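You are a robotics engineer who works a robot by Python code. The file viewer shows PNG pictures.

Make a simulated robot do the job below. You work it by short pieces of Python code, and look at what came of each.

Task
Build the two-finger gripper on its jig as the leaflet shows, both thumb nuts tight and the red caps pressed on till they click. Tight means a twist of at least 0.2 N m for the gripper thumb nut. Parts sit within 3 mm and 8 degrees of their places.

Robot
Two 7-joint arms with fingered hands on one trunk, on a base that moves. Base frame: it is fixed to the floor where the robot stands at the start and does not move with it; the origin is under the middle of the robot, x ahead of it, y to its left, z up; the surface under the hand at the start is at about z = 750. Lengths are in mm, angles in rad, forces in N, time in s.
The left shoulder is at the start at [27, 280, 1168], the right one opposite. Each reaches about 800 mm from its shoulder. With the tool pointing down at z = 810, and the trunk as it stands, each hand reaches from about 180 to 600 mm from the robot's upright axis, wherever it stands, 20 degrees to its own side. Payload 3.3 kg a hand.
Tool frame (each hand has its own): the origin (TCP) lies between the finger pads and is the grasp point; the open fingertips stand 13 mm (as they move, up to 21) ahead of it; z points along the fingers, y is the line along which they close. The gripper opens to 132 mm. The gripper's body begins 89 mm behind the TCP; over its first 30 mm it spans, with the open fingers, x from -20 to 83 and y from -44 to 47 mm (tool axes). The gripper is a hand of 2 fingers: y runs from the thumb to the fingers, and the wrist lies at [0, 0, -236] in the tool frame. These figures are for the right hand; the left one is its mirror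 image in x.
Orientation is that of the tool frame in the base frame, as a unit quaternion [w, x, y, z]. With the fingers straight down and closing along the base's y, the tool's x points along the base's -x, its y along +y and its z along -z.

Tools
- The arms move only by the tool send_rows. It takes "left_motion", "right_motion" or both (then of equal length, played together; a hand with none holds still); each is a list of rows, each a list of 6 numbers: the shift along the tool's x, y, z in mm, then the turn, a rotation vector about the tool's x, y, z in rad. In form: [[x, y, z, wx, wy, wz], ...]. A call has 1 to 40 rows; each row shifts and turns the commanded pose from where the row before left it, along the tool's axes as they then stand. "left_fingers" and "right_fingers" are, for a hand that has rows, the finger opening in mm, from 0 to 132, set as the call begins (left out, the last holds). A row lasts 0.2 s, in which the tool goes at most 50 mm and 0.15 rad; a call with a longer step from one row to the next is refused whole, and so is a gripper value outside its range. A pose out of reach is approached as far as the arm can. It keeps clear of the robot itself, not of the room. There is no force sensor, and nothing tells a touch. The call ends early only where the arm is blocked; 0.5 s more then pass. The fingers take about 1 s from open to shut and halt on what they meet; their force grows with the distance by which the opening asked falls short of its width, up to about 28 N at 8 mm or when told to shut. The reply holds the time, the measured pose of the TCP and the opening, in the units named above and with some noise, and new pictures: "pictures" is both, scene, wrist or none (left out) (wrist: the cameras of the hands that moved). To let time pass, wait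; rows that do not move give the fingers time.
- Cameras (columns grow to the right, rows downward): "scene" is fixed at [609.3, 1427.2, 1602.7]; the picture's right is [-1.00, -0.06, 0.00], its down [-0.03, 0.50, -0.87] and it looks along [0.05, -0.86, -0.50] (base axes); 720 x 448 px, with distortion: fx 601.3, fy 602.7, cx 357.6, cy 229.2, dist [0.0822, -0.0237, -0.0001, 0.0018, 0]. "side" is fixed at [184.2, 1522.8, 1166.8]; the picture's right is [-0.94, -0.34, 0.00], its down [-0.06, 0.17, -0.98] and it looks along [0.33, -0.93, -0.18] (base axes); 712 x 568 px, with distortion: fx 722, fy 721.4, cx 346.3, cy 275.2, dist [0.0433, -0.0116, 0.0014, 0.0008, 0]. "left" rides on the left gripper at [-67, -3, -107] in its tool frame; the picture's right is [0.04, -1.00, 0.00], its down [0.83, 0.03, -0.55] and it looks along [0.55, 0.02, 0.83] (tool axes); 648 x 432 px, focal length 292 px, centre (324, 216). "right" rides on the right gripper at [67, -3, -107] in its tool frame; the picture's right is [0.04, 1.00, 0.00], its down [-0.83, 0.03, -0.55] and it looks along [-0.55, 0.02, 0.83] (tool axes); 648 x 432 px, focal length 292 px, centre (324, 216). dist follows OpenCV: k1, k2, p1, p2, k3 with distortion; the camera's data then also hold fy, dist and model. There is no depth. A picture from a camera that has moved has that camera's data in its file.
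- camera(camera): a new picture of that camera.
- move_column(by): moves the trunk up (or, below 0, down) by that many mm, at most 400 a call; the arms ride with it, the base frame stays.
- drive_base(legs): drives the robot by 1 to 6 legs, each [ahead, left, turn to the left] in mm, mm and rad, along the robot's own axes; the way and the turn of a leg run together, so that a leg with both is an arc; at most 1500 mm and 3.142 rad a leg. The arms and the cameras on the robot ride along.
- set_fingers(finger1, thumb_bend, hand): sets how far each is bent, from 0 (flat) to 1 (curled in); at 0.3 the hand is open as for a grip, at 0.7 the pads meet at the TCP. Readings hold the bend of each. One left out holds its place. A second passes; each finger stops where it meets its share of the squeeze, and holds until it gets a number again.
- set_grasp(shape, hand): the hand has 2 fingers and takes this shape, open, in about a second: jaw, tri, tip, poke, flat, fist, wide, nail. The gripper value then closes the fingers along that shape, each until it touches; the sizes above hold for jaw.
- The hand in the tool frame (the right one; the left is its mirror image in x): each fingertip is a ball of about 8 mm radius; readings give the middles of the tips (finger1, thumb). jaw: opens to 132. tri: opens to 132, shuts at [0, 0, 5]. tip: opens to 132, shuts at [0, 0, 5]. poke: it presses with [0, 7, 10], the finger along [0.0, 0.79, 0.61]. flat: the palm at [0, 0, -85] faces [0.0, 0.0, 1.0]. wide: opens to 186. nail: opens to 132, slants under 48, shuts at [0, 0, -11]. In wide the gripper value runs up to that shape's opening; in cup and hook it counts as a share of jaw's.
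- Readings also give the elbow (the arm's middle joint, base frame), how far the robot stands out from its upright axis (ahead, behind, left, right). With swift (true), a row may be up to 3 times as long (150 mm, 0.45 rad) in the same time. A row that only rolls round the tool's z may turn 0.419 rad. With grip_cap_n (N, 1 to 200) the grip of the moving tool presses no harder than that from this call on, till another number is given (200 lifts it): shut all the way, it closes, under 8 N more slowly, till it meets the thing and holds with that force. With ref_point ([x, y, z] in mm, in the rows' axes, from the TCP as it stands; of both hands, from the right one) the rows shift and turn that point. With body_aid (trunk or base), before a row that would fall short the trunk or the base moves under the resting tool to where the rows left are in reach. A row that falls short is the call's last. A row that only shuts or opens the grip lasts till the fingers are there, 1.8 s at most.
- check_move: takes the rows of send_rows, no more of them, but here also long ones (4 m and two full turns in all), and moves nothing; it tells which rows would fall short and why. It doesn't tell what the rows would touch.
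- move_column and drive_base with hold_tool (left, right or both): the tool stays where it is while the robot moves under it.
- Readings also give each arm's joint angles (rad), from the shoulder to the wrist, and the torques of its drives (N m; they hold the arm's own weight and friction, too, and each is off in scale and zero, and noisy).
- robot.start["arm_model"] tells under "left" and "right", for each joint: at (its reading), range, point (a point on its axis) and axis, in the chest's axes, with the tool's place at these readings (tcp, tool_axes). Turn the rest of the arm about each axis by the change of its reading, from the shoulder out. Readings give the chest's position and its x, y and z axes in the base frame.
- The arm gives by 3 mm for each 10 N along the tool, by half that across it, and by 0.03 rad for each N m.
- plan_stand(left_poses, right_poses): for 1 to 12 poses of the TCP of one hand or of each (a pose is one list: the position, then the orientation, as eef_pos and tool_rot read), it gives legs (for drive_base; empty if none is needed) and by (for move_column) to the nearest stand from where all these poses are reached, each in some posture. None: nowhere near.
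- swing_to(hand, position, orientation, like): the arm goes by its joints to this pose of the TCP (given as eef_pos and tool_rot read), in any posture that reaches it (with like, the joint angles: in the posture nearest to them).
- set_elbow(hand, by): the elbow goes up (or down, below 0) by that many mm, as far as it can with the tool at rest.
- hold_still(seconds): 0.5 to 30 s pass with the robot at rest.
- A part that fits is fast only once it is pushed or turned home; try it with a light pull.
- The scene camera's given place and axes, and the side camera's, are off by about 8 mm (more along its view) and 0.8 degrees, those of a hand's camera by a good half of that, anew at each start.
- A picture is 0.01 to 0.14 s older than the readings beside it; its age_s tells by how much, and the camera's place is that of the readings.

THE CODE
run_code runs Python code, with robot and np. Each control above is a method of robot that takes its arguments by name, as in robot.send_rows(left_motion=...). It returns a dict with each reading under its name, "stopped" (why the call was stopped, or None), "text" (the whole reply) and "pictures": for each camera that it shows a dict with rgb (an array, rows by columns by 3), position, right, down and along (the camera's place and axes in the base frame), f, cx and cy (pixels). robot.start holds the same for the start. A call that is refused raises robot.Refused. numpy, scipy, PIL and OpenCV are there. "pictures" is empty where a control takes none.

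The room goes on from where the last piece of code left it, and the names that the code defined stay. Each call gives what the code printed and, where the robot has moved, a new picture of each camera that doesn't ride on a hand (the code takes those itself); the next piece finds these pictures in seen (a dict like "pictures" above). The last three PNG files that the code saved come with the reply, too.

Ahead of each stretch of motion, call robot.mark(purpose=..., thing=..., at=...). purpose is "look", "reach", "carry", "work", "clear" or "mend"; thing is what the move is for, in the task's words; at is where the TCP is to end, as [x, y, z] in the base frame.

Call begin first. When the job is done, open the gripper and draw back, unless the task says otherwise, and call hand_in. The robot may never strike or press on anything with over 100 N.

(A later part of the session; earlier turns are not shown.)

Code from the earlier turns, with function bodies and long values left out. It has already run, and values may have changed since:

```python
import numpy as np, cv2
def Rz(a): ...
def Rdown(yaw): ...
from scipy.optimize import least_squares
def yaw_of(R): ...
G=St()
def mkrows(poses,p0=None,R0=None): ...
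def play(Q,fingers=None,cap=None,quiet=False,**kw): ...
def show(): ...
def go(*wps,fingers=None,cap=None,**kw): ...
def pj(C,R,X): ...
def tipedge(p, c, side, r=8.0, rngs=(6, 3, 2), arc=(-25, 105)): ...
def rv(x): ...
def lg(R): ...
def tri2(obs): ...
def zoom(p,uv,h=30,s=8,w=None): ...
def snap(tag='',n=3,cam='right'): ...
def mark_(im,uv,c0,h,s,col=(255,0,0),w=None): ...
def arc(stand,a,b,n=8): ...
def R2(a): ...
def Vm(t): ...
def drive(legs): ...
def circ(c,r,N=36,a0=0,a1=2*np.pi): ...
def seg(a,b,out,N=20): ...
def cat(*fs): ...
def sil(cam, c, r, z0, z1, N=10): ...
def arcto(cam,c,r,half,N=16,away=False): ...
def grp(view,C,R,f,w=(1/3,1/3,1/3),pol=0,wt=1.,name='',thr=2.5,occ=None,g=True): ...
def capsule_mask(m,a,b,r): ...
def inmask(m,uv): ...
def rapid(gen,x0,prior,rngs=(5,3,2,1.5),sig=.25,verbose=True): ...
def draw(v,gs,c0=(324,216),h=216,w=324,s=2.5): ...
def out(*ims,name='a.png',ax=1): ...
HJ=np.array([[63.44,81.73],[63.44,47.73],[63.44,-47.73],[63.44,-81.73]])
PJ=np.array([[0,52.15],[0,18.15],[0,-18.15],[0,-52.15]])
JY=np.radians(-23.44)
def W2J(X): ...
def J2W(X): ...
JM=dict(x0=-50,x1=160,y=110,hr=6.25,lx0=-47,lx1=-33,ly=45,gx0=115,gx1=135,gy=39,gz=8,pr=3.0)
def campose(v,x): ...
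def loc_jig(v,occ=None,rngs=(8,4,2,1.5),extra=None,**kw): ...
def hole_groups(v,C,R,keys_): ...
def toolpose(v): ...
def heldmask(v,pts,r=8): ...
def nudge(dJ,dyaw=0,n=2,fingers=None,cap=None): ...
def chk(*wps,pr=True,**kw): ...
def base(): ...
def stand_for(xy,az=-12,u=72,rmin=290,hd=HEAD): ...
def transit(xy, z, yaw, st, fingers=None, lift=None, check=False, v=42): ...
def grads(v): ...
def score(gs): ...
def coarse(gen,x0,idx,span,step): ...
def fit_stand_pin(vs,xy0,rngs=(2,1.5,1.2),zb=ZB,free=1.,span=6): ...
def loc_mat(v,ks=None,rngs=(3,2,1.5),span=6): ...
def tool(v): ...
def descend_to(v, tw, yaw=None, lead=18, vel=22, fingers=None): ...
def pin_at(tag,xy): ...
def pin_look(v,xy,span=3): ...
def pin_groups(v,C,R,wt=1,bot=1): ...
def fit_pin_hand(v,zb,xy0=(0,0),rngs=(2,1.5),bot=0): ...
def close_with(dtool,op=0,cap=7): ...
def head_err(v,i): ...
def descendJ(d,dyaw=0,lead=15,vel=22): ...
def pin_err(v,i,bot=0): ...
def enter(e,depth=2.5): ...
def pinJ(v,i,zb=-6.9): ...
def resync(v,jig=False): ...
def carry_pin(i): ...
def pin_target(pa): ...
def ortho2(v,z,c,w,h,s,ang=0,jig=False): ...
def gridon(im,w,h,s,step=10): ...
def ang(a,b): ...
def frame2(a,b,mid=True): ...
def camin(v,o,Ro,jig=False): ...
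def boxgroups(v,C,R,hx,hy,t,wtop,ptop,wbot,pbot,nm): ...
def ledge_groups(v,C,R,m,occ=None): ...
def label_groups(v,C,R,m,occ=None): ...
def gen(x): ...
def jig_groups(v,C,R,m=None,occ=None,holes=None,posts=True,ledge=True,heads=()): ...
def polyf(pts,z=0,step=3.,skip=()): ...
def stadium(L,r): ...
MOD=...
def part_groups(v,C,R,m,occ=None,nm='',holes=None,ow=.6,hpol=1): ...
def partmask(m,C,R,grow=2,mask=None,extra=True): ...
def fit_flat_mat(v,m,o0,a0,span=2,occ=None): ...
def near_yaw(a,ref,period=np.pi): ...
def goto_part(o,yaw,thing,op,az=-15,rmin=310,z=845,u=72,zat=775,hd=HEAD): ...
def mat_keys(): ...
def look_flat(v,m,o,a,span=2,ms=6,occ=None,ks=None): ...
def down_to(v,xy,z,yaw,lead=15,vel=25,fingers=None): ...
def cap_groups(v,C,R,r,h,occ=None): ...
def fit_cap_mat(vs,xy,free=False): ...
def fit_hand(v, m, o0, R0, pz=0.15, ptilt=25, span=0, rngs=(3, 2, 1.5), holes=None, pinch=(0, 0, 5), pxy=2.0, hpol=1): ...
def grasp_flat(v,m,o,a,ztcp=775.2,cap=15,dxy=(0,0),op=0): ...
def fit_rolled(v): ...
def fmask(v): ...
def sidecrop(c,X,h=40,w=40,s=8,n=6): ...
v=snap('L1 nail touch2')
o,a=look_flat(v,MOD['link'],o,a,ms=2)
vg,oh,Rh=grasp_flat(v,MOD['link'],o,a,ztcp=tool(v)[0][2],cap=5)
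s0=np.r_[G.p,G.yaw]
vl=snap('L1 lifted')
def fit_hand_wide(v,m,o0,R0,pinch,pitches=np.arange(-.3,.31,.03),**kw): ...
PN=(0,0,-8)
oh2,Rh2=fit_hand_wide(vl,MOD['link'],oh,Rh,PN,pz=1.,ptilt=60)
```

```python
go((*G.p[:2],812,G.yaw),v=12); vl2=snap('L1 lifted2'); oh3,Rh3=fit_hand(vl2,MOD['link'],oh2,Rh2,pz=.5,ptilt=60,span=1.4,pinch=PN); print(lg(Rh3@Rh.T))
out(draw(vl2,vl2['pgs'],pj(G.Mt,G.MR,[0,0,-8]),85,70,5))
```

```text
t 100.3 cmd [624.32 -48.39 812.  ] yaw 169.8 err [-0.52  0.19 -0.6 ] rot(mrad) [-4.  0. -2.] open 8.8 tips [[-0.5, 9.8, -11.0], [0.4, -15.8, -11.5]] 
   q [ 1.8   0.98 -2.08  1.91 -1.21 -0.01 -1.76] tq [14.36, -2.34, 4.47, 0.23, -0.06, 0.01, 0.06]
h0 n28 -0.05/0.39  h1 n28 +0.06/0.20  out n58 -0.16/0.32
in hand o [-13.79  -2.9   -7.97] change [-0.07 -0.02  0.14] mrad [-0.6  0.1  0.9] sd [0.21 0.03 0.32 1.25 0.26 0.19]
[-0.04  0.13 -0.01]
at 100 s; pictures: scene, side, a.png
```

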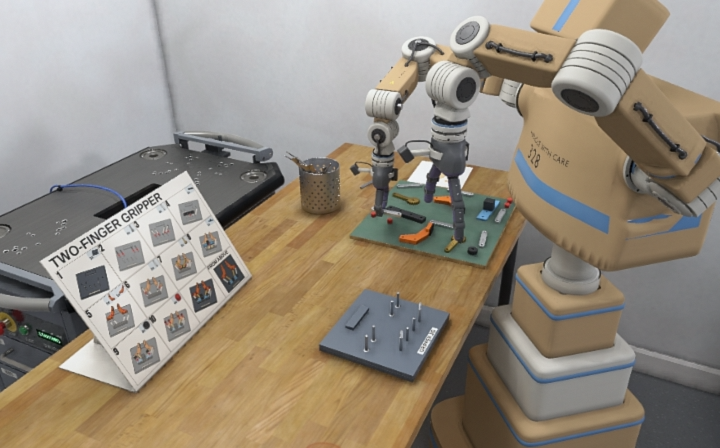

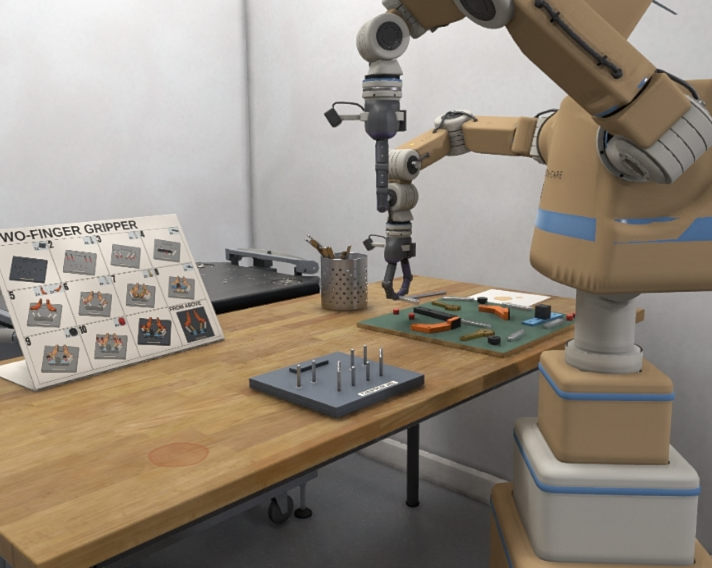

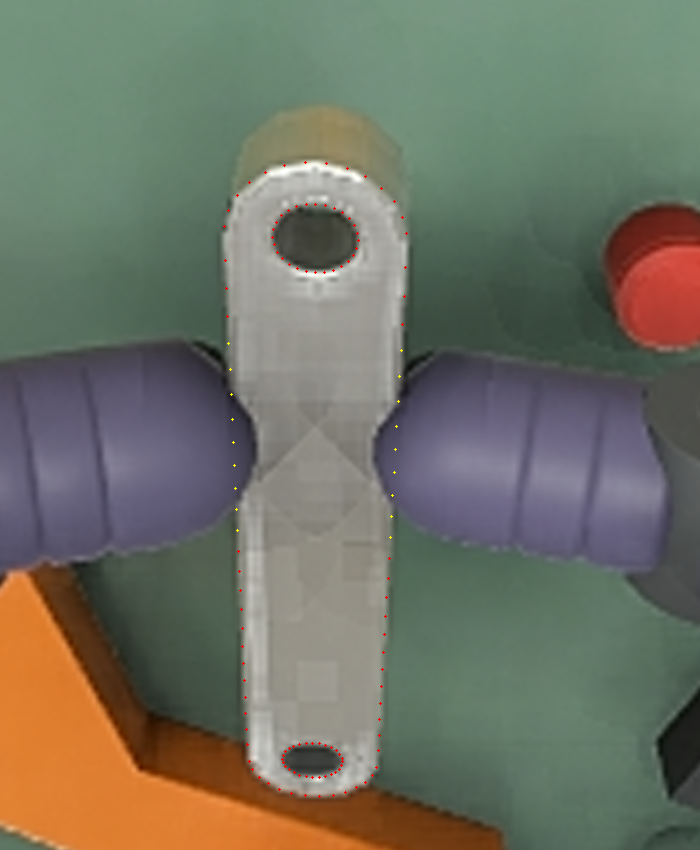

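```python
G.tl=np.zeros(2)
def R6(q): return Rdown(q[3])@rv([q[4],q[5],0])
def to6(p,R,ref=None):
    ref=G.yaw if ref is None else ref
    y0=near_yaw(yaw_of(R),ref,2*np.pi)
    s=least_squares(lambda x: lg(R6(np.r_[0,0,0,x]).T@R),[y0,0,0]); return np.r_[p,s.x]
def cur(): return np.r_[G.p,G.yaw,G.tl]
def pad(a): a=np.array(a,float); return a if len(a)==6 else np.r_[a,G.tl]
def path(wps,v=40,w=0.14,blend=25,nmin=1):
    W=np.array([cur()]+[pad(a) for a in wps]); sc=np.array([1,1,1,v/w,v/w,v/w])
    W=W*sc; pts=[W[0]]
    for i in range(1,len(W)-1):
        a,b,c=W[i-1],W[i],W[i+1]; la,lc_=np.linalg.norm(b-a)+1e-9,np.linalg.norm(c-b)+1e-9
        s=b+(a-b)*min(blend/la,.5); e=b+(c-b)*min(blend/lc_,.5)
        for t in np.linspace(0,1,9): pts.append((1-t)**2*s+2*t*(1-t)*b+t*t*e)
    pts.append(W[-1]); pts=np.array(pts); d=np.diff(pts,axis=0)
    sg=np.maximum(np.linalg.norm(d[:,:3],axis=1),np.linalg.norm(d[:,3:],axis=1))+1e-9; s=np.r_[0,np.cumsum(sg)]
    n=max(nmin,int(np.ceil(s[-1]/v)))
    while True:
        k=np.arange(n); wgt=np.minimum(1,np.minimum((k+1)/2.5,(n-k)/3.))
        if s[-1]*wgt.max()/wgt.sum()<=v*1.001: break
        n+=1
    ss=np.cumsum(wgt)/wgt.sum()*s[-1]
    return np.array([np.interp(ss,s,pts[:,j]) for j in range(6)]).T/sc
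def play(Q,fingers=None,cap=None,quiet=False,**kw):
    Q=[pad(q) for q in Q]; poses=[(q[:3].copy(),R6(q)) for q in Q]; rows=mkrows(poses)
    rows=[[0.0 if abs(x)<1e-7 else x for x in r_] for r_ in rows]
    for i in range(0,len(rows),40):
        a=dict(right_motion=rows[i:i+40],**kw)
        if fingers is not None and i==0: a['right_fingers']=fingers
        if cap is not None and i==0: a['grip_cap_n']=cap
        r=robot.send_rows(**a); G.last=r; j=min(len(rows),i+40)-1
        G.p,G.R=poses[j]; G.yaw=Q[j][3]; G.tl=Q[j][4:].copy()
        G.log.append((G.p.copy(),G.R.copy(),{k:v for k,v in r.items() if k!='pictures'}))
        if r['stopped']: print('STOPPED',r['stopped']); print(r['text']); break
    if not quiet: show()
    return r
def chk(*wps,pr=True,**kw):
    Q=path(list(wps),**kw); rows=mkrows([(q[:3],R6(q)) for q in Q])
    t=robot.check_move(right_motion=rows[:40])['text'].split('\n')[0]
    if pr: print(len(rows),t[:250])
    return 'every row' in t
def resync(v,jig=False):
    if jig: tp,tR=J2W(v['tJ']),Rz(JY)@v['tRJ']
    else: tp,tR=tool(v)
    q=to6(tp,tR); G.p=tp.copy(); G.R=tR.copy(); G.yaw=q[3]; G.tl=q[4:]
def drive(legs):
    b0=base(); r=robot.drive_base(legs=legs); G.last=r; b1=base(); d=b1[2]-b0[2]
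    G.p=np.r_[b1[:2]+R2(d)@(G.p[:2]-b0[:2]),G.p[2]]; G.yaw+=d; G.R=R6(cur())
    print('base',b1,r['stopped']); show(); return r
def transit(xy,z,yaw,st,fingers=None,lift=None,check=False,v=42,tl=(0,0),pre_wps=(),cap=None):
    b=base(); d=st[2]-b[2]; pre=b[:2]+R2(-d)@(np.array(xy[:2])-st[:2])
    p0=pad(pre_wps[-1]) if len(pre_wps) else cur()
    lz=max(p0[2]+5,lift if lift else z)
    wps=list(pre_wps)+[(*p0[:2],lz,*p0[3:]),(*pre,z,yaw-d,*tl)]
    if not chk(*wps,v=v,pr=False) or check: chk(*wps,v=v); return None
    r=play(path(wps,v=v,blend=20),fingers=fingers,cap=cap,quiet=True)
    if r['stopped']: return None
    b=base(); d=st[2]-b[2]
    return drive([[*np.linalg.solve(Vm(d),R2(-b[2])@(st[:2]-b[:2])),d]])
def down_to(v,xy,z,yaw,lead=15,vel=25,fingers=None,cap=None):
    resync(v); t=np.r_[xy[:2],z]; return go((*(t+[0,0,lead]),yaw,0,0),(*t,yaw,0,0),v=vel,blend=10,fingers=fingers,cap=cap)
def grip(op,cap=None,n=1):
    G.R=R6(cur()) if n==0 else G.R
    a=dict(right_motion=[[0,0,0,0,0,0]]*n,right_fingers=op)
    if cap: a['grip_cap_n']=cap
    G.last=robot.send_rows(**a); show(); return G.last
MOD['link']['out']=cat(seg((-34,6.91,0),(34,6.91,0),(0,1,0),24),seg((-34,-6.91,0),(34,-6.91,0),(0,-1,0),24),circ((35,0,0),6.88,14,-1.45,1.45),circ((-35,0,0),6.88,14,np.pi-1.45,np.pi+1.45))
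def link_target(i,ztop):
    d=HJ[i]-PJ[i]; return np.r_[(HJ[i]+PJ[i])/2,ztop],Rz(np.arctan2(d[1],d[0]))
def tool_for(oJ,RJ_,oh,Rh):
    # tool pose (base frame) that puts the held part at (oJ,RJ_)
    tR=Rz(JY)@RJ_@Rh.T; return J2W(oJ)-tR@oh,tR
oh,Rh=fit_hand(vl2,MOD['link'],oh3,Rh3,pz=.5,ptilt=60,pinch=PN); print(Rh[:,0])
oT,RT=link_target(1,76)
q=to6(*tool_for(oT,RT,oh,Rh)); print(q,np.degrees(q[3]))
q[4]*=.5
st,r_,az=stand_for(q[:2],az=18,rmin=320); print(st,r_,az)
robot.mark(purpose='carry',thing='link',at=tool_for(*link_target(1,10),oh,Rh)[0].tolist())
r=transit(q[:2],q[2],q[3],st,tl=q[4:])
def look_held(tag,m,oh,Rh,pinch=PN,pz=.3,ptilt=30,span=1.4,extra=None,occ=None,holes=None,show_=True,**kw):
    v=snap(tag); o,R=fit_hand(v,m,oh,Rh,pz=pz,ptilt=ptilt,span=span,pinch=pinch,holes=holes)
    mask=v['pmask'].copy()
    C0,R0=W2J(v['C']),Rz(JY).T@v['Rw']
    for mm,po,pR in G.placed: partmask(mm,pR.T@(C0-po),pR.T@R0,4,mask)
    gs=loc_jig(v,occ=mask,extra=extra,**kw)
    v['pJ']=(v['tJ']+v['tRJ']@o,v['tRJ']@R)
    if show_: out(draw(v,gs+v['pgs'],s=2.5))
    return v,o,R
G.placed=[]
def herr(v,m,targets):
    o,R=v['pJ']; E=[]
    for h,t in zip(m['holes'],targets):
        p_=o+R@[*h,-m['t']]; E.append(np.r_[p_[:2]-t,p_[2]])
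    E=np.array(E); print('hole bottoms - pins:',E.round(2).tolist(),'tilt mrad',(1000*R[2,:2]).round(0)); return E
v,oh,Rh=look_held('L1 high',MOD['link'],oh,Rh); E=herr(v,MOD['link'],[PJ[1],HJ[1]])
```

```text
h0 n28 -0.02/0.31  h1 n28 +0.02/0.24  out n58 -0.07/0.36
in hand o [-13.59  -2.89  -8.23] change [ 0.21  0.01 -0.29] mrad [ 1.1  1.8 -0.4] sd [0.21 0.03 0.32 1.23 0.26 0.19]
[ 0.99 -0.01 -0.13]
[610.33 429.92 835.96   3.16   0.04  -0.13] 180.88318274170604
[276.61 460.26   0.3 ] 320 28.126132601307162
base [276.4  461.1    0.31] None
t 104.8 cmd [610.15 431.1  835.96] yaw 180.9 err [-2.55  0.1   1.64] rot(mrad) [-5.  1. -0.] open 7.8 tips [[0.0, 9.8, -10.4], [-0.5, -16.4, -11.7]] 
   q [ 1.75  0.29 -1.86  1.94 -1.24  0.15 -1.2 ] tq [16.59, -1.04, 4.51, 0.66, 0.15, 0.0, 0.02]
h0 n28 +0.11/0.35  h1 n28 -0.07/0.16  out n49 -0.18/0.37
in hand o [-13.05  -2.32  -7.6 ] change [0.54 0.57 0.21] mrad [35.5 38.8  0.4] sd [0.17 0.03 0.24 1.2  0.2  0.21]
e-x n17 +0.36/0.21  e+x n13 +0.10/0.02  e+y n39 -0.05/0.19  e-y n42 -0.07/0.26  ledge n42 +0.27/0.16  post n4 +0.06/0.18
jig fit d [ 0.94 -1.32 -0.37 -1.04  5.39 -2.96] sd [0.15 0.2  0.15 1.   0.8  0.44] 
  tcpJ [41.79 34.24 67.94] tool-cmd [-2.49 -1.62  1.97] [-2.6  5.4 -3. ]
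hole bottoms - pins: [[-1.57, -1.12, 68.11], [-1.39, -1.59, 70.45]] tilt mrad [33. 15.]
at 105 s; pictures: scene, side, a.png
```

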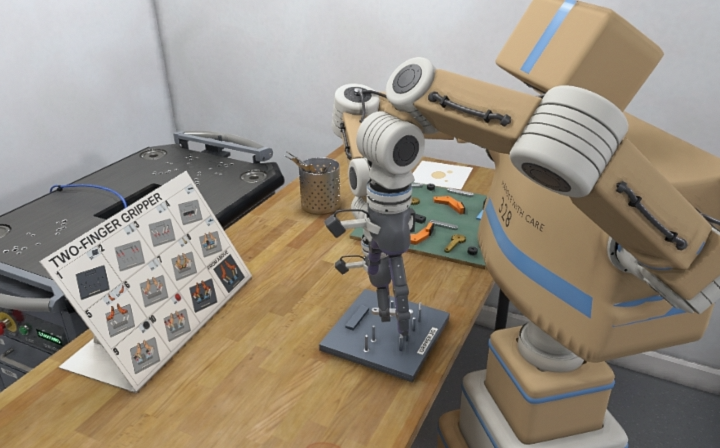

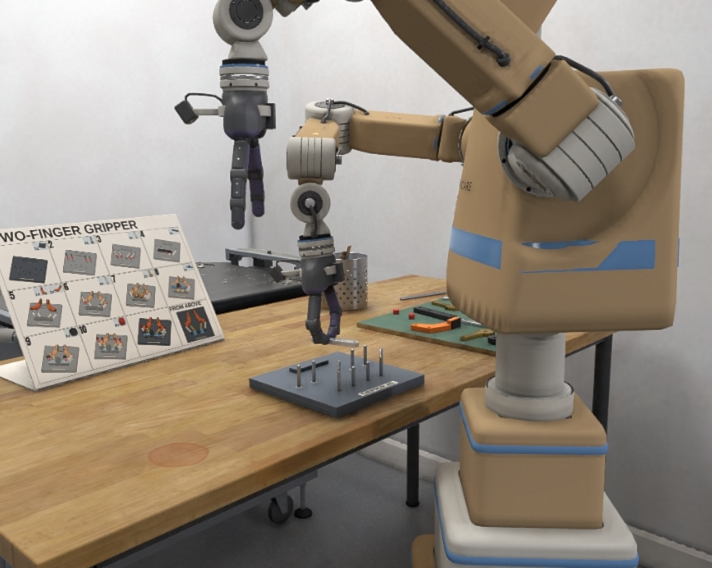

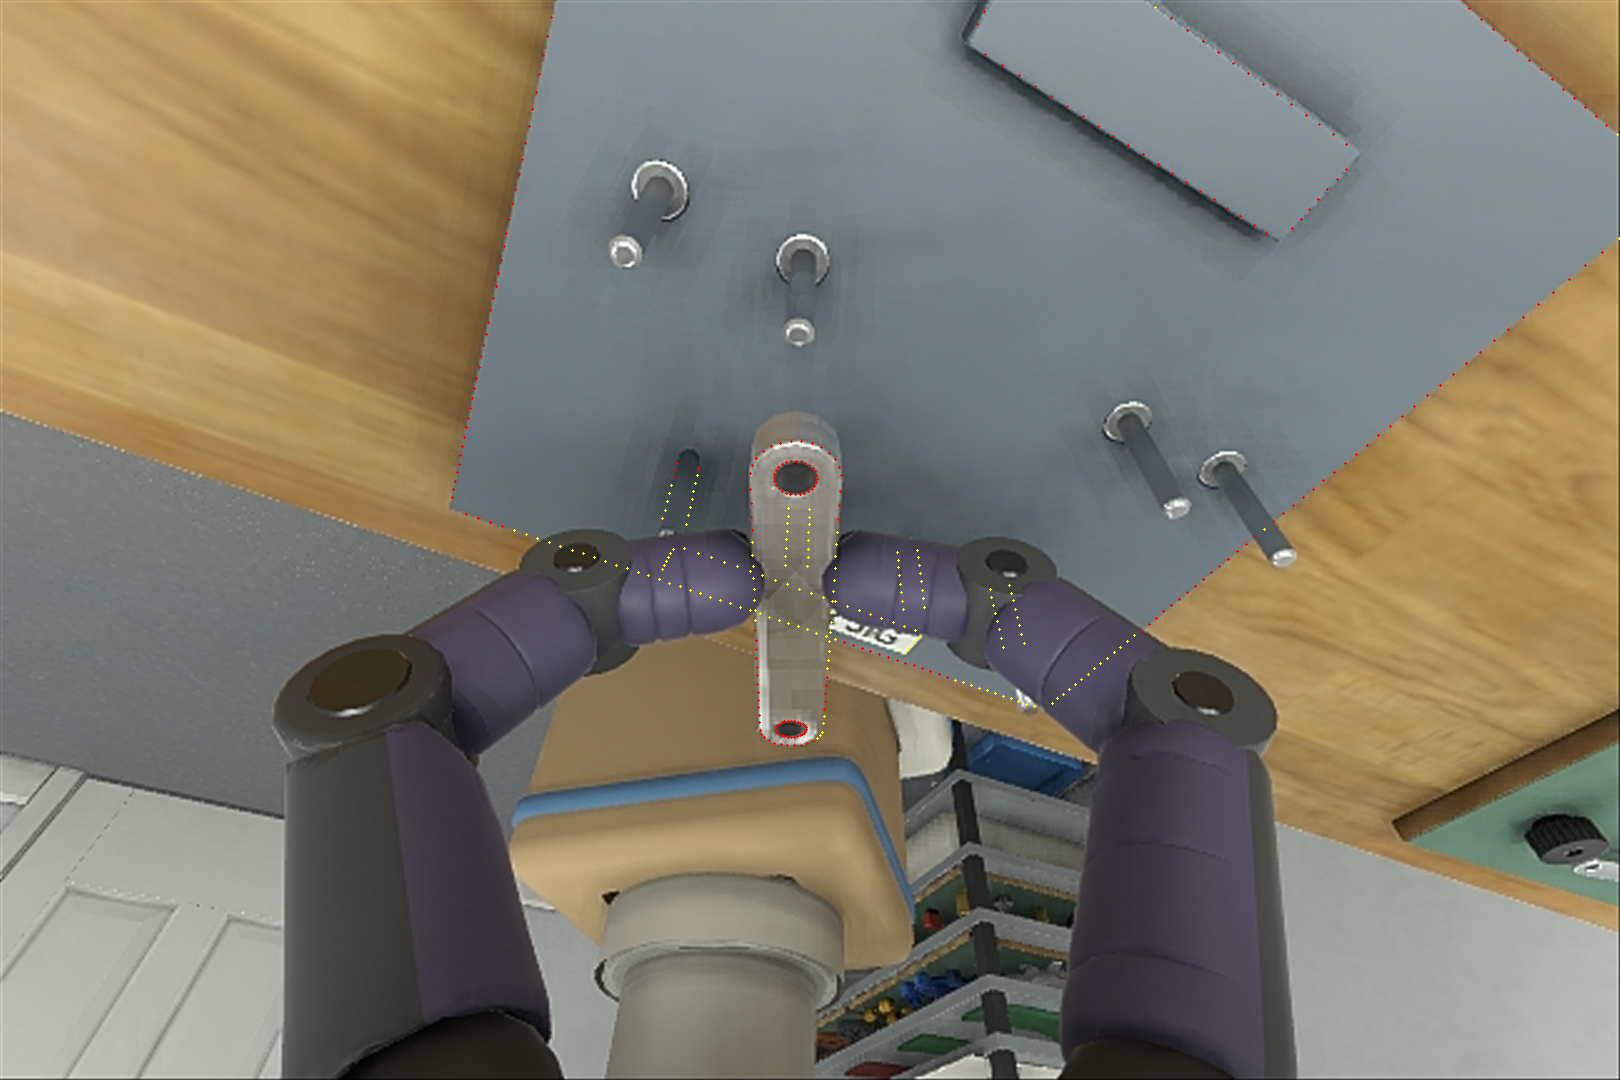

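```python
def head_extra(ids,occ=None):
    def ex(C,R):
        gs=[]
        for i in ids:
            c=np.r_[HJ[i],-.2]
            gs.append(grp(G.curv,C,R,arcto(C,c,5.9,2.2,20),pol=-1,wt=.45,name='head',occ=G.curocc))
        return gs
    return ex
def look_held(tag,m,oh,Rh,pinch=PN,pz=.3,ptilt=30,span=1.4,extra=None,occ=None,holes=None,show_=True,v=None,**kw):
    v=v or snap(tag); o,R=fit_hand(v,m,oh,Rh,pz=pz,ptilt=ptilt,span=span,pinch=pinch,holes=holes)
    mask=v['pmask'].copy(); G.curv=v; G.heldmask=v['pmask']
    C0,R0=W2J(v['C']),Rz(JY).T@v['Rw']
    for mm,po,pR in G.placed: partmask(mm,pR.T@(C0-po),pR.T@R0,5,mask)
    G.curocc=mask
    gs=loc_jig(v,occ=mask,extra=extra,**kw)
    v['pJ']=(v['tJ']+v['tRJ']@o,v['tRJ']@R)
    if show_: out(draw(v,gs+v['pgs'],s=2.5))
    return v,o,R
def aim(v,oT,RT,lead=0,vel=15,rollgain=.5,n=None):
    # move so that the held part comes to (oT,RT) in the jig frame
    resync(v,True); oh,Rh=v['part']
    R=v['pJ'][1]; e=lg(RT.T@R); RT2=RT@rv([(1-rollgain)*e[0],0,0])
    q=to6(*tool_for(oT,RT2,oh,Rh))
    if n: s=cur(); return play([s+(q-s)*(k+1)/n for k in range(n)])
    if lead: return go(q+[0,0,lead,0,0,0],q,v=vel,blend=6)
    return go(q,v=vel)
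v,oh,Rh=look_held('',MOD['link'],oh,Rh,extra=head_extra([0,1,2,3]),v=v,ledge=False); E=herr(v,MOD['link'],[PJ[1],HJ[1]])
aim(v,*link_target(1,40.5+8),lead=10)
v,oh,Rh=look_held('L1 low',MOD['link'],oh,Rh,extra=head_extra([0,1,2,3]),ledge=False); E=herr(v,MOD['link'],[PJ[1],HJ[1]])
```

```text
h0 n28 +0.13/0.33  h1 n28 -0.07/0.14  out n49 -0.19/0.36
in hand o [-13.12  -2.32  -7.49] change [-0.07 -0.02  0.14] mrad [ 8.8 -0.9 -1.6] sd [0.17 0.03 0.24 1.2  0.2  0.23]
e-x n17 +0.11/0.26  e+x n12 -0.08/0.05  e+y n39 -0.03/0.10  e-y n41 +0.01/0.23  post n4 -0.01/0.19  head n77 +0.01/0.54
jig fit d [-0.04 -1.97  0.39  2.52  0.9  -2.42] sd [0.17 0.24 0.16 1.08 0.88 0.5 ] 
  tcpJ [41.27 33.9  68.2 ] tool-cmd [-3.1  -1.73  2.23] [-1.1 -0.1 -2.5]
hole bottoms - pins: [[-2.19, -1.47, 68.05], [-2.04, -1.91, 70.72]] tilt mrad [38. 25.]
t 105.8 cmd [609.62 430.23 808.9 ] yaw 181.1 err [-0.52 -0.63 -1.3 ] rot(mrad) [-4. -1.  1.] open 7.8 tips [[0.0, 9.8, -10.4], [-0.5, -16.4, -11.7]] 
   q [ 1.68  0.26 -1.9   1.84 -1.2   0.14 -1.29] tq [16.75, -0.6, 4.45, 0.65, 0.17, -0.03, -0.03]
h0 n28 +0.13/0.57  h1 n28 -0.06/0.09  out n53 -0.21/0.31
in hand o [-13.21  -2.35  -7.34] change [-0.08 -0.04  0.15] mrad [12.   1.6 -0.9] sd [0.17 0.03 0.24 1.21 0.2  0.23]
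e-x n29 -0.08/0.48  e+x n3 -0.54/0.05  e+y n40 -0.03/0.29  e-y n28 -0.03/0.45  lab n10 -0.04/0.20  post n6 -0.21/0.39  head n79 +0.02/0.37
jig fit d [-0.86 -0.93  0.42  2.39 -1.79 -3.16] sd [0.12 0.16 0.13 0.82 0.7  0.55] 
  tcpJ [42.26 34.37 38.23] tool-cmd [-1.47 -0.82 -0.67] [-0.8 -4.3 -2.3]
hole bottoms - pins: [[-1.27, -1.03, 39.44], [-1.17, -1.25, 39.86]] tilt mrad [ 6. 23.]
at 106 s; pictures: scene, side, a.png
```

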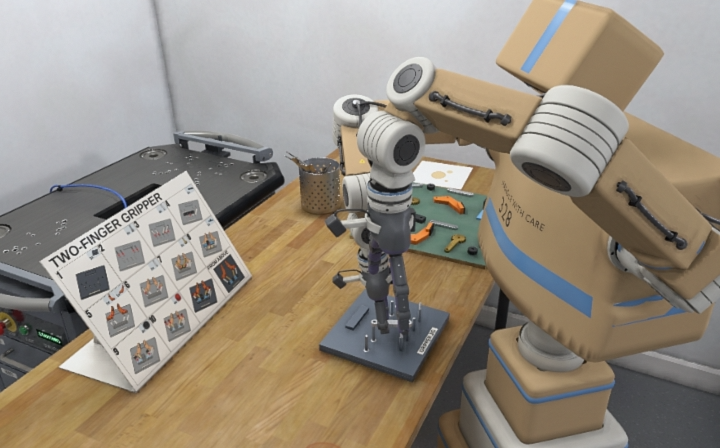

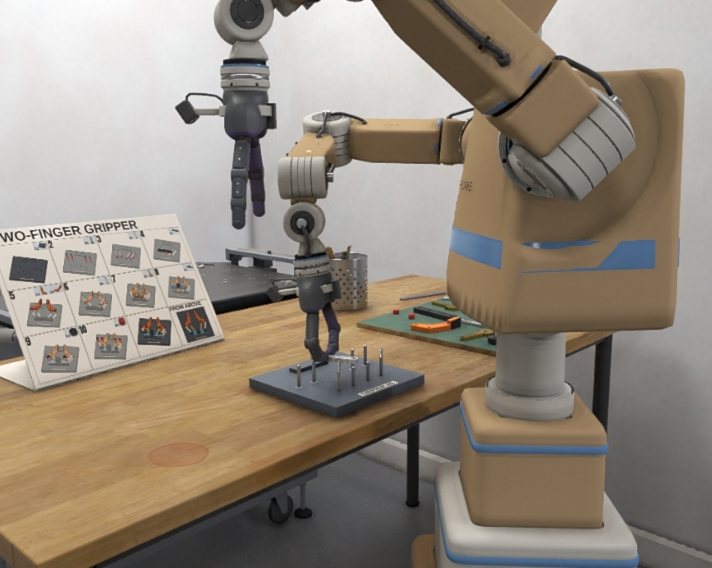

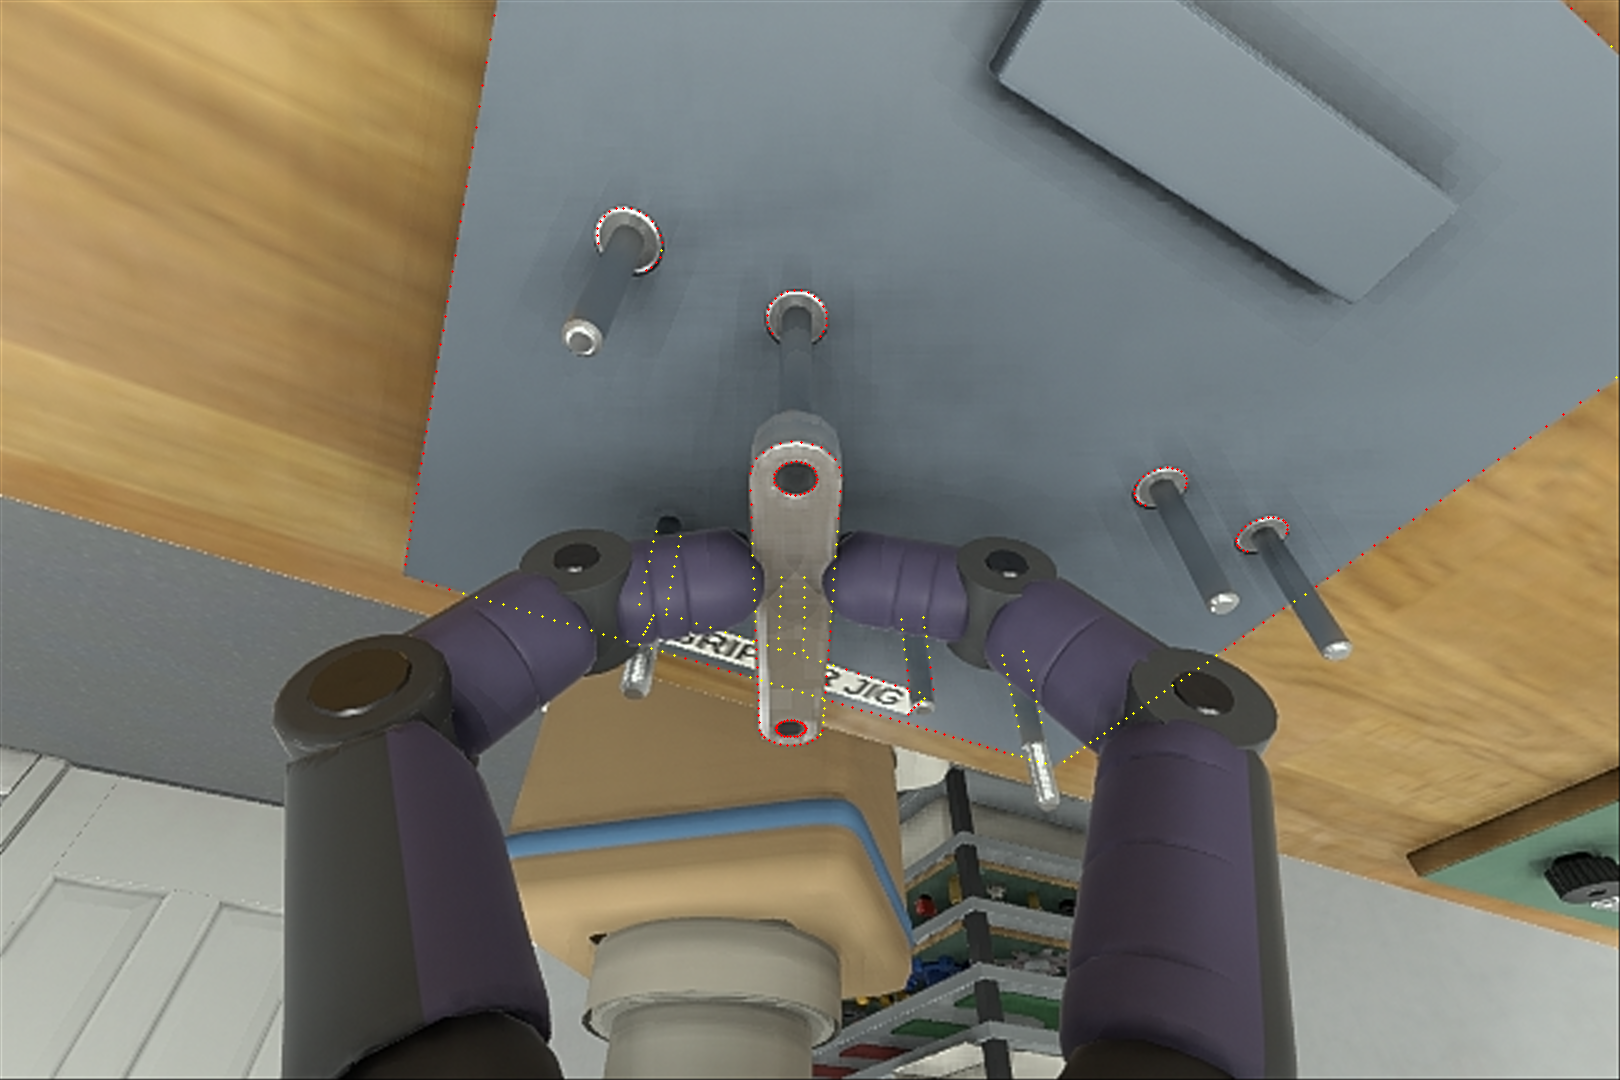

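```python
G.zp=(-10.0,.35); G.rollsd=20
def fit_hand(v,m,o0,R0,pz=None,ptilt=60,span=0,rngs=(3,2,1.5),holes=None,pinch=PN,pxy=2.,hpol=1):
    pc=np.array(pinch,float)
    def pose(x): D=rv(x[3:6]/100); return pc+D@(o0-pc)+x[:3],D@R0
    def gen(x):
        o,Ro=pose(x); return part_groups(v,Ro.T@(G.Mt-o),Ro.T@G.MR,m,holes=holes,hpol=hpol,ow=.45)
    def zpin(x): o,Ro=pose(x); n=Ro[:,2]; return (n@o)/n[2]
    def prior(x):
        o,Ro=pose(x); return np.r_[x[:2]/pxy,(zpin(x)-G.zp[0])/G.zp[1],Ro[1,2]*1000/G.rollsd,x[4]/(ptilt/10),x[5]/4]
    x1=np.zeros(6)
    if span: x1=coarse(gen,x1,(0,1,5),(span,span,2),(.7,.7,1.))
    x,sd,gs=rapid(gen,x1,prior,rngs)
    o,Ro=pose(x); print('in hand o',o,'zp %.2f'%zpin(x),'pitch %.0f roll %.0f'%(1000*Ro[0,2],1000*Ro[1,2]),'change',x[:3],(x[3:]*10).round(1))
    v['part']=(o,Ro); v['pgs']=gs; v['pmask']=partmask(m,Ro.T@(G.Mt-o),Ro.T@G.MR); return o,Ro
v,oh,Rh=look_held('',MOD['link'],oh,Rh,extra=head_extra([0,1,2,3]),v=v,ledge=False); E=herr(v,MOD['link'],[PJ[1],HJ[1]])
def step_in(v,oT,RT,zs,rollgain=.5,gain=1.):
    # first row(s) correct sideways; zs: heights of the part's top face
    resync(v,True); oh,Rh=v['part']; o,R=v['pJ']; e=lg(RT.T@R)
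    RT2=RT@rv([(1-rollgain)*e[0],(1-gain)*e[1],(1-gain)*e[2]]); xy=oT[:2]+(1-gain)*(o[:2]-oT[:2])
    return play([to6(*tool_for(np.r_[xy,z],RT2,oh,Rh)) for z in zs])
step_in(v,*link_target(1,0),[46.8,45.5,43.0])
v,oh,Rh=look_held('L1 in',MOD['link'],oh,Rh,extra=head_extra([0,2,3]),ledge=False); E=herr(v,MOD['link'],[PJ[1],HJ[1]])
```

```text
h0 n28 +0.17/0.54  h1 n28 -0.07/0.11  out n53 -0.23/0.31
in hand o [-13.1   -2.36  -7.5 ] zp -9.74 pitch -171 roll 15 change [ 0.11 -0.   -0.18] [-5.   0.8  1.4]
e-x n29 -0.08/0.48  e+x n3 -0.54/0.05  e+y n40 -0.03/0.29  e-y n28 -0.03/0.45  lab n10 -0.04/0.20  post n6 -0.21/0.39  head n79 +0.02/0.37
jig fit d [-0.86 -0.93  0.42  2.39 -1.79 -3.16] sd [0.12 0.16 0.13 0.82 0.7  0.55] 
  tcpJ [42.26 34.37 38.23] tool-cmd [-1.47 -0.82 -0.67] [-0.8 -4.3 -2.3]
hole bottoms - pins: [[-1.14, -0.98, 39.55], [-1.02, -1.23, 40.02]] tilt mrad [ 7. 18.]
t 106.8 cmd [609.58 430.11 803.39] yaw 181.1 err [3.02 1.29 0.01] rot(mrad) [-0.  5. -2.] open 7.8 tips [[0.0, 9.8, -10.4], [-0.5, -16.4, -11.7]] 
   q [ 1.67  0.25 -1.91  1.8  -1.2   0.15 -1.31] tq [16.95, -0.84, 4.68, 0.51, 0.19, 0.05, 0.01]
h0 n28 +0.15/0.46  h1 n28 -0.04/0.10  out n53 -0.30/0.34
in hand o [-13.09  -2.42  -7.51] zp -9.78 pitch -171 roll 3 change [-0.   -0.02 -0.04] [-11.6   0.5   3.7]
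e-x n18 -0.22/0.19  e+y n41 +0.07/0.37  e-y n27 +0.03/0.43  lab n2 -0.03/2.20  post n9 -0.07/0.19  head n60 -0.14/0.50
jig fit d [ 1.49 -0.56 -2.3  -3.88 24.81  0.01] sd [0.14 0.2  0.19 1.01 0.91 0.67] 
  tcpJ [44.61 37.06 33.59] tool-cmd [1.79 0.84 0.2 ] [ 5.7 28.1 -1.2]
hole bottoms - pins: [[1.32, 1.64, 36.51], [1.38, 1.45, 34.58]] tilt mrad [-28.   3.]
at 107 s; pictures: scene, side, a.png
```

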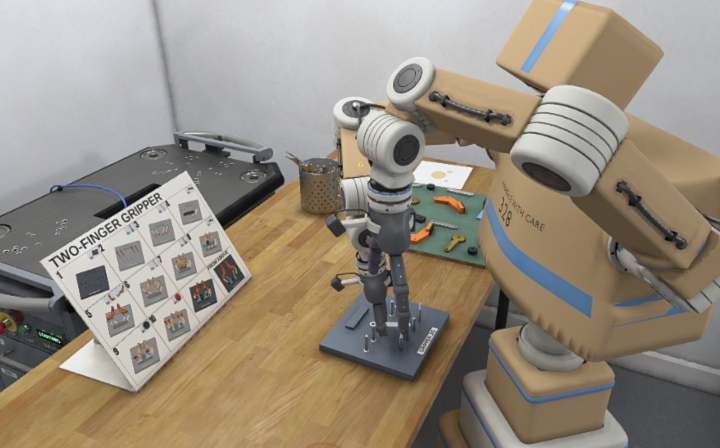

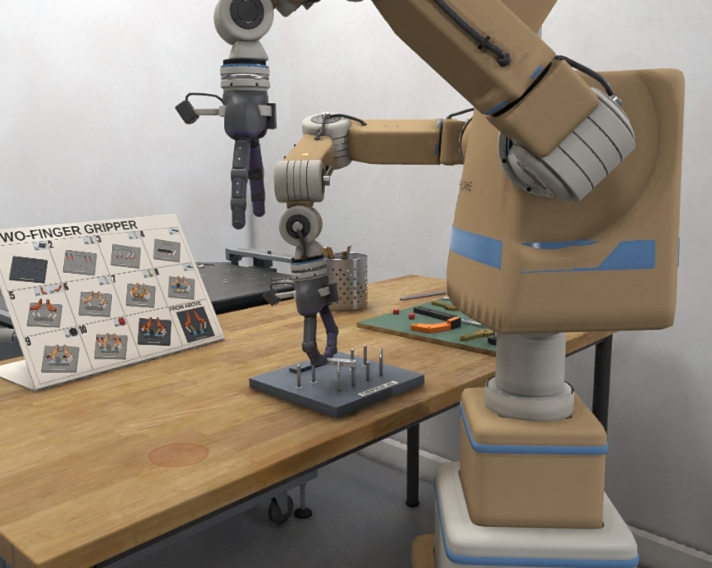

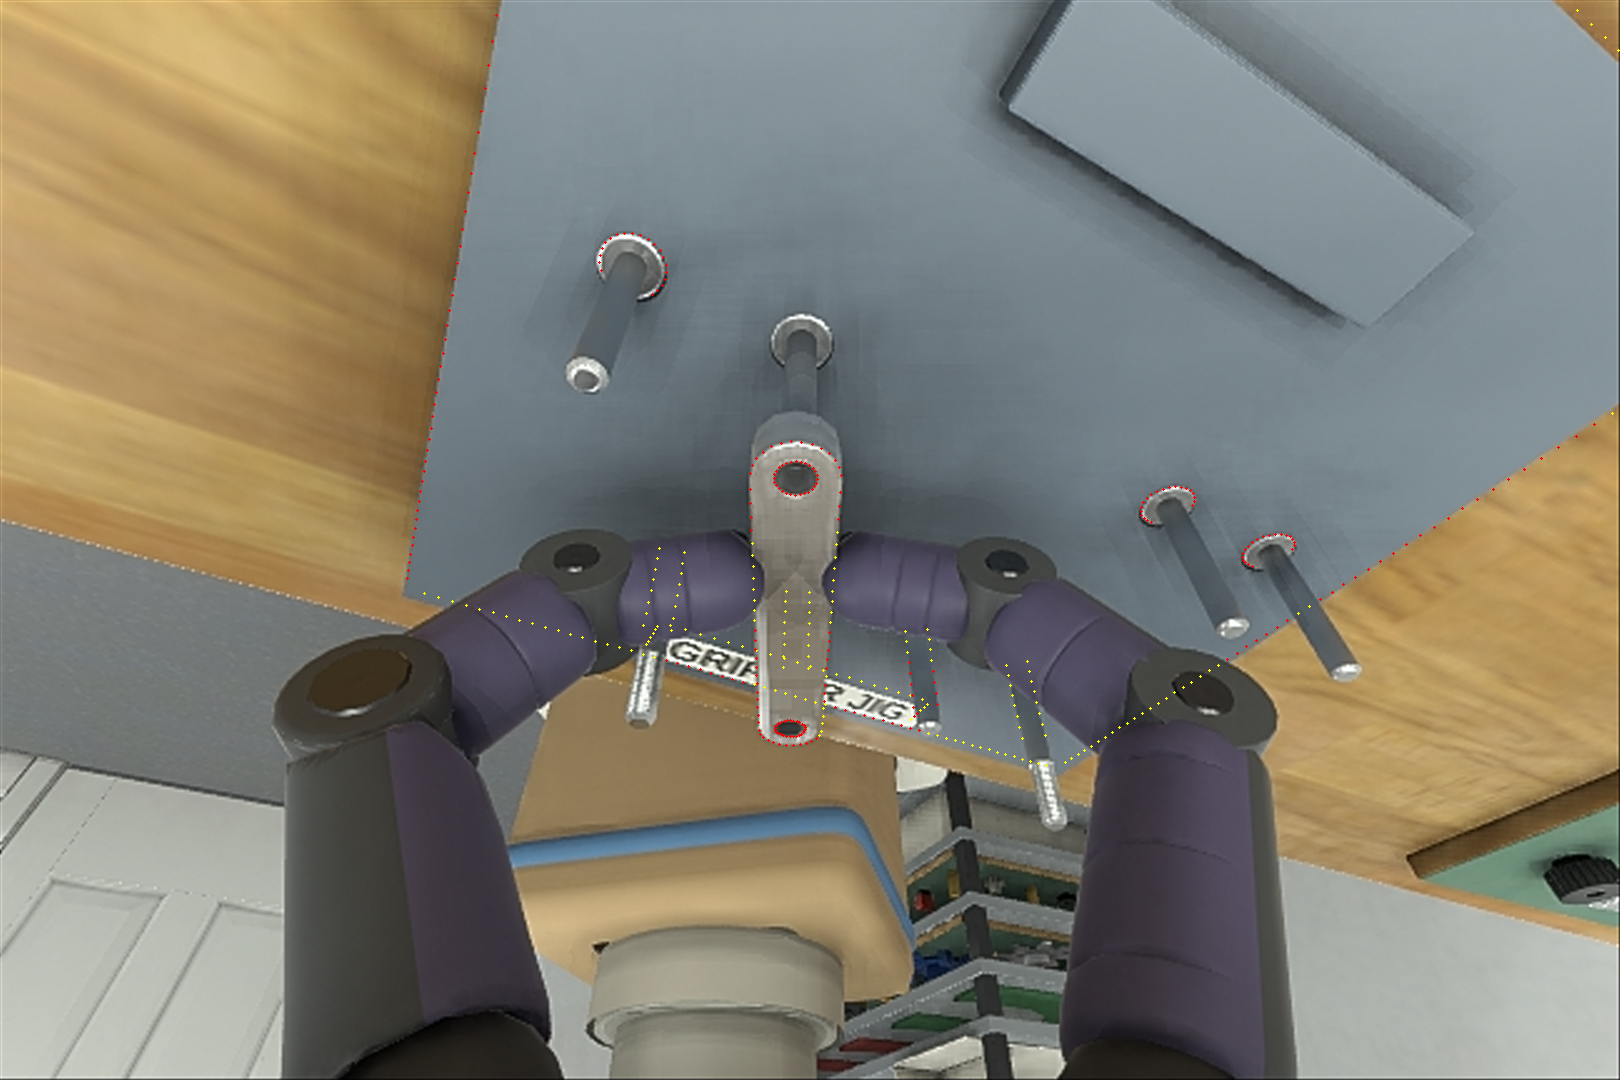

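```python
def jig_groups(v,C,R,m=None,occ=None,holes=None,posts=True,ledge=False,heads=()):
    m=m or JM; gs=[]; x0,x1,y=m['x0'],m['x1'],m['y']; B=(0,0,1)
    for nm,a,b,o in [('e-x',(x0,-y+3,0),(x0,y-3,0),(-1,0,0)),('e+x',(x1,-y+3,0),(x1,y-3,0),(1,0,0)),('e+y',(x0+3,y,0),(x1-3,y,0),(0,1,0)),('e-y',(x0+3,-y,0),(x1-3,-y,0),(0,-1,0))]:
        side=(v['C0']-a)@np.array(o)
        gs.append(grp(v,C,R,seg(a,b,o,60),B if side>0 else (-.7,0,.7),-1,.7 if abs(side)>12 or side<0 else .2,nm,occ=occ))
    gs+=label_groups(v,C,R,m,occ)
    if ledge: gs+=ledge_groups(v,C,R,m,occ)
    if posts:
        f=[sil(C,q,m['pr'],z+2,29,8) for q,z in zip(PJ,G.postz) if z<15]
        if f: gs.append(grp(v,C,R,cat(*f),B,1,.6,'post',occ=occ))
    return gs
DJ=np.array([-.8,-1.5,0,2.5,-1.5,-1.5])
def loc_jig(v,occ=None,rngs=(4,2.5,1.5),extra=None,**kw):
    v['C0'],v['R0']=W2J(v['C']),Rz(JY).T@v['Rw']
    def gen(x):
        C,R=campose(v,x); return jig_groups(v,C,R,occ=occ,**kw)+(extra(C,R) if extra else [])
    x1=coarse(gen,DJ,(0,1,2),(3,3,1.5),(1,1,1.5))
    x,sd,gs=rapid(gen,x1,lambda x:(x-DJ)/[2,2,1.2,3.5,3.5,3.5],rngs)
    v['CJ'],v['RJ']=campose(v,x); v['gs']=gs
    tR=v['RJ']@G.MR.T; v['tJ']=v['CJ']-tR@G.Mt; v['tRJ']=tR
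    print('jig fit d',x,'sd',sd,'\n  tcpJ',v['tJ'],'tool-cmd',J2W(v['tJ'])-v['cp'],(1000*lg(Rz(JY)@tR@v['cR'].T)).round(1))
    return gs
vp=G.views[-2]
_=look_held('',MOD['link'],oh,Rh,extra=head_extra([0,1,2,3]),v=vp,show_=False); E=herr(vp,MOD['link'],[PJ[1],HJ[1]])
v,oh,Rh=look_held('',MOD['link'],oh,Rh,extra=head_extra([0,2,3]),v=v); E=herr(v,MOD['link'],[PJ[1],HJ[1]])
def pinview(v,i,h=45,w=30,s=9):
    c=pj(v['CJ'],v['RJ'],np.r_[HJ[i],22]); im=zoom(v,c,h,s,w).copy()
    f=sil(v['CJ'],HJ[i],3,1,34,8); mark_(im,pj(v['CJ'],v['RJ'],f[0]),c,h,s,w=w); mark_(im,pj(v['CJ'],v['RJ'],circ([*HJ[i],37],1.4,10)[0]),c,h,s,w=w); return im
out(pinview(vp,1),pinview(v,1),pinview(v,0),name='b.png')
```

```text
h0 n28 +0.16/0.51  h1 n28 -0.08/0.11  out n52 -0.23/0.30
in hand o [-13.1   -2.36  -7.51] zp -9.74 pitch -171 roll 14 change [0.01 0.02 0.03] [ 9.9 -0.6 -3.7]
e-x n30 -0.00/0.11  e+x n3 -0.40/0.01  e+y n40 -0.06/0.12  e-y n28 +0.02/0.22  lab n10 +0.00/0.22  post n7 -0.10/0.19  head n79 +0.04/0.47
jig fit d [-0.86 -0.82  0.44  2.76 -1.24 -1.8 ] sd [0.11 0.15 0.12 0.72 0.62 0.51] 
  tcpJ [42.27 34.41 38.28] tool-cmd [-1.45 -0.79 -0.62] [-0.2 -4.  -0.9]
hole bottoms - pins: [[-1.09, -1.03, 39.63], [-1.02, -1.18, 40.07]] tilt mrad [ 6. 17.]
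h0 n28 +0.15/0.46  h1 n28 -0.04/0.10  out n53 -0.30/0.34
in hand o [-13.09  -2.42  -7.51] zp -9.78 pitch -171 roll 3 change [-0.  0. -0.] [-0.2 -0.   0. ]
e-x n32 -0.01/0.12  e+x n4 -0.24/0.03  e+y n41 -0.06/0.08  e-y n27 -0.02/0.11  lab n13 -0.15/0.17  post n8 -0.04/0.31  head n60 -0.04/0.60
jig fit d [-1.16 -1.41 -0.1   1.86 -0.39 -1.9 ] sd [0.11 0.16 0.14 0.8  0.64 0.55] 
  tcpJ [44.25 36.91 33.4 ] tool-cmd [1.4  0.84 0.02] [ 1.   2.7 -3.2]
hole bottoms - pins: [[0.87, 1.56, 35.14], [1.01, 1.25, 34.98]] tilt mrad [-2. -2.]
at 107 s; pictures: a.png, b.png
```

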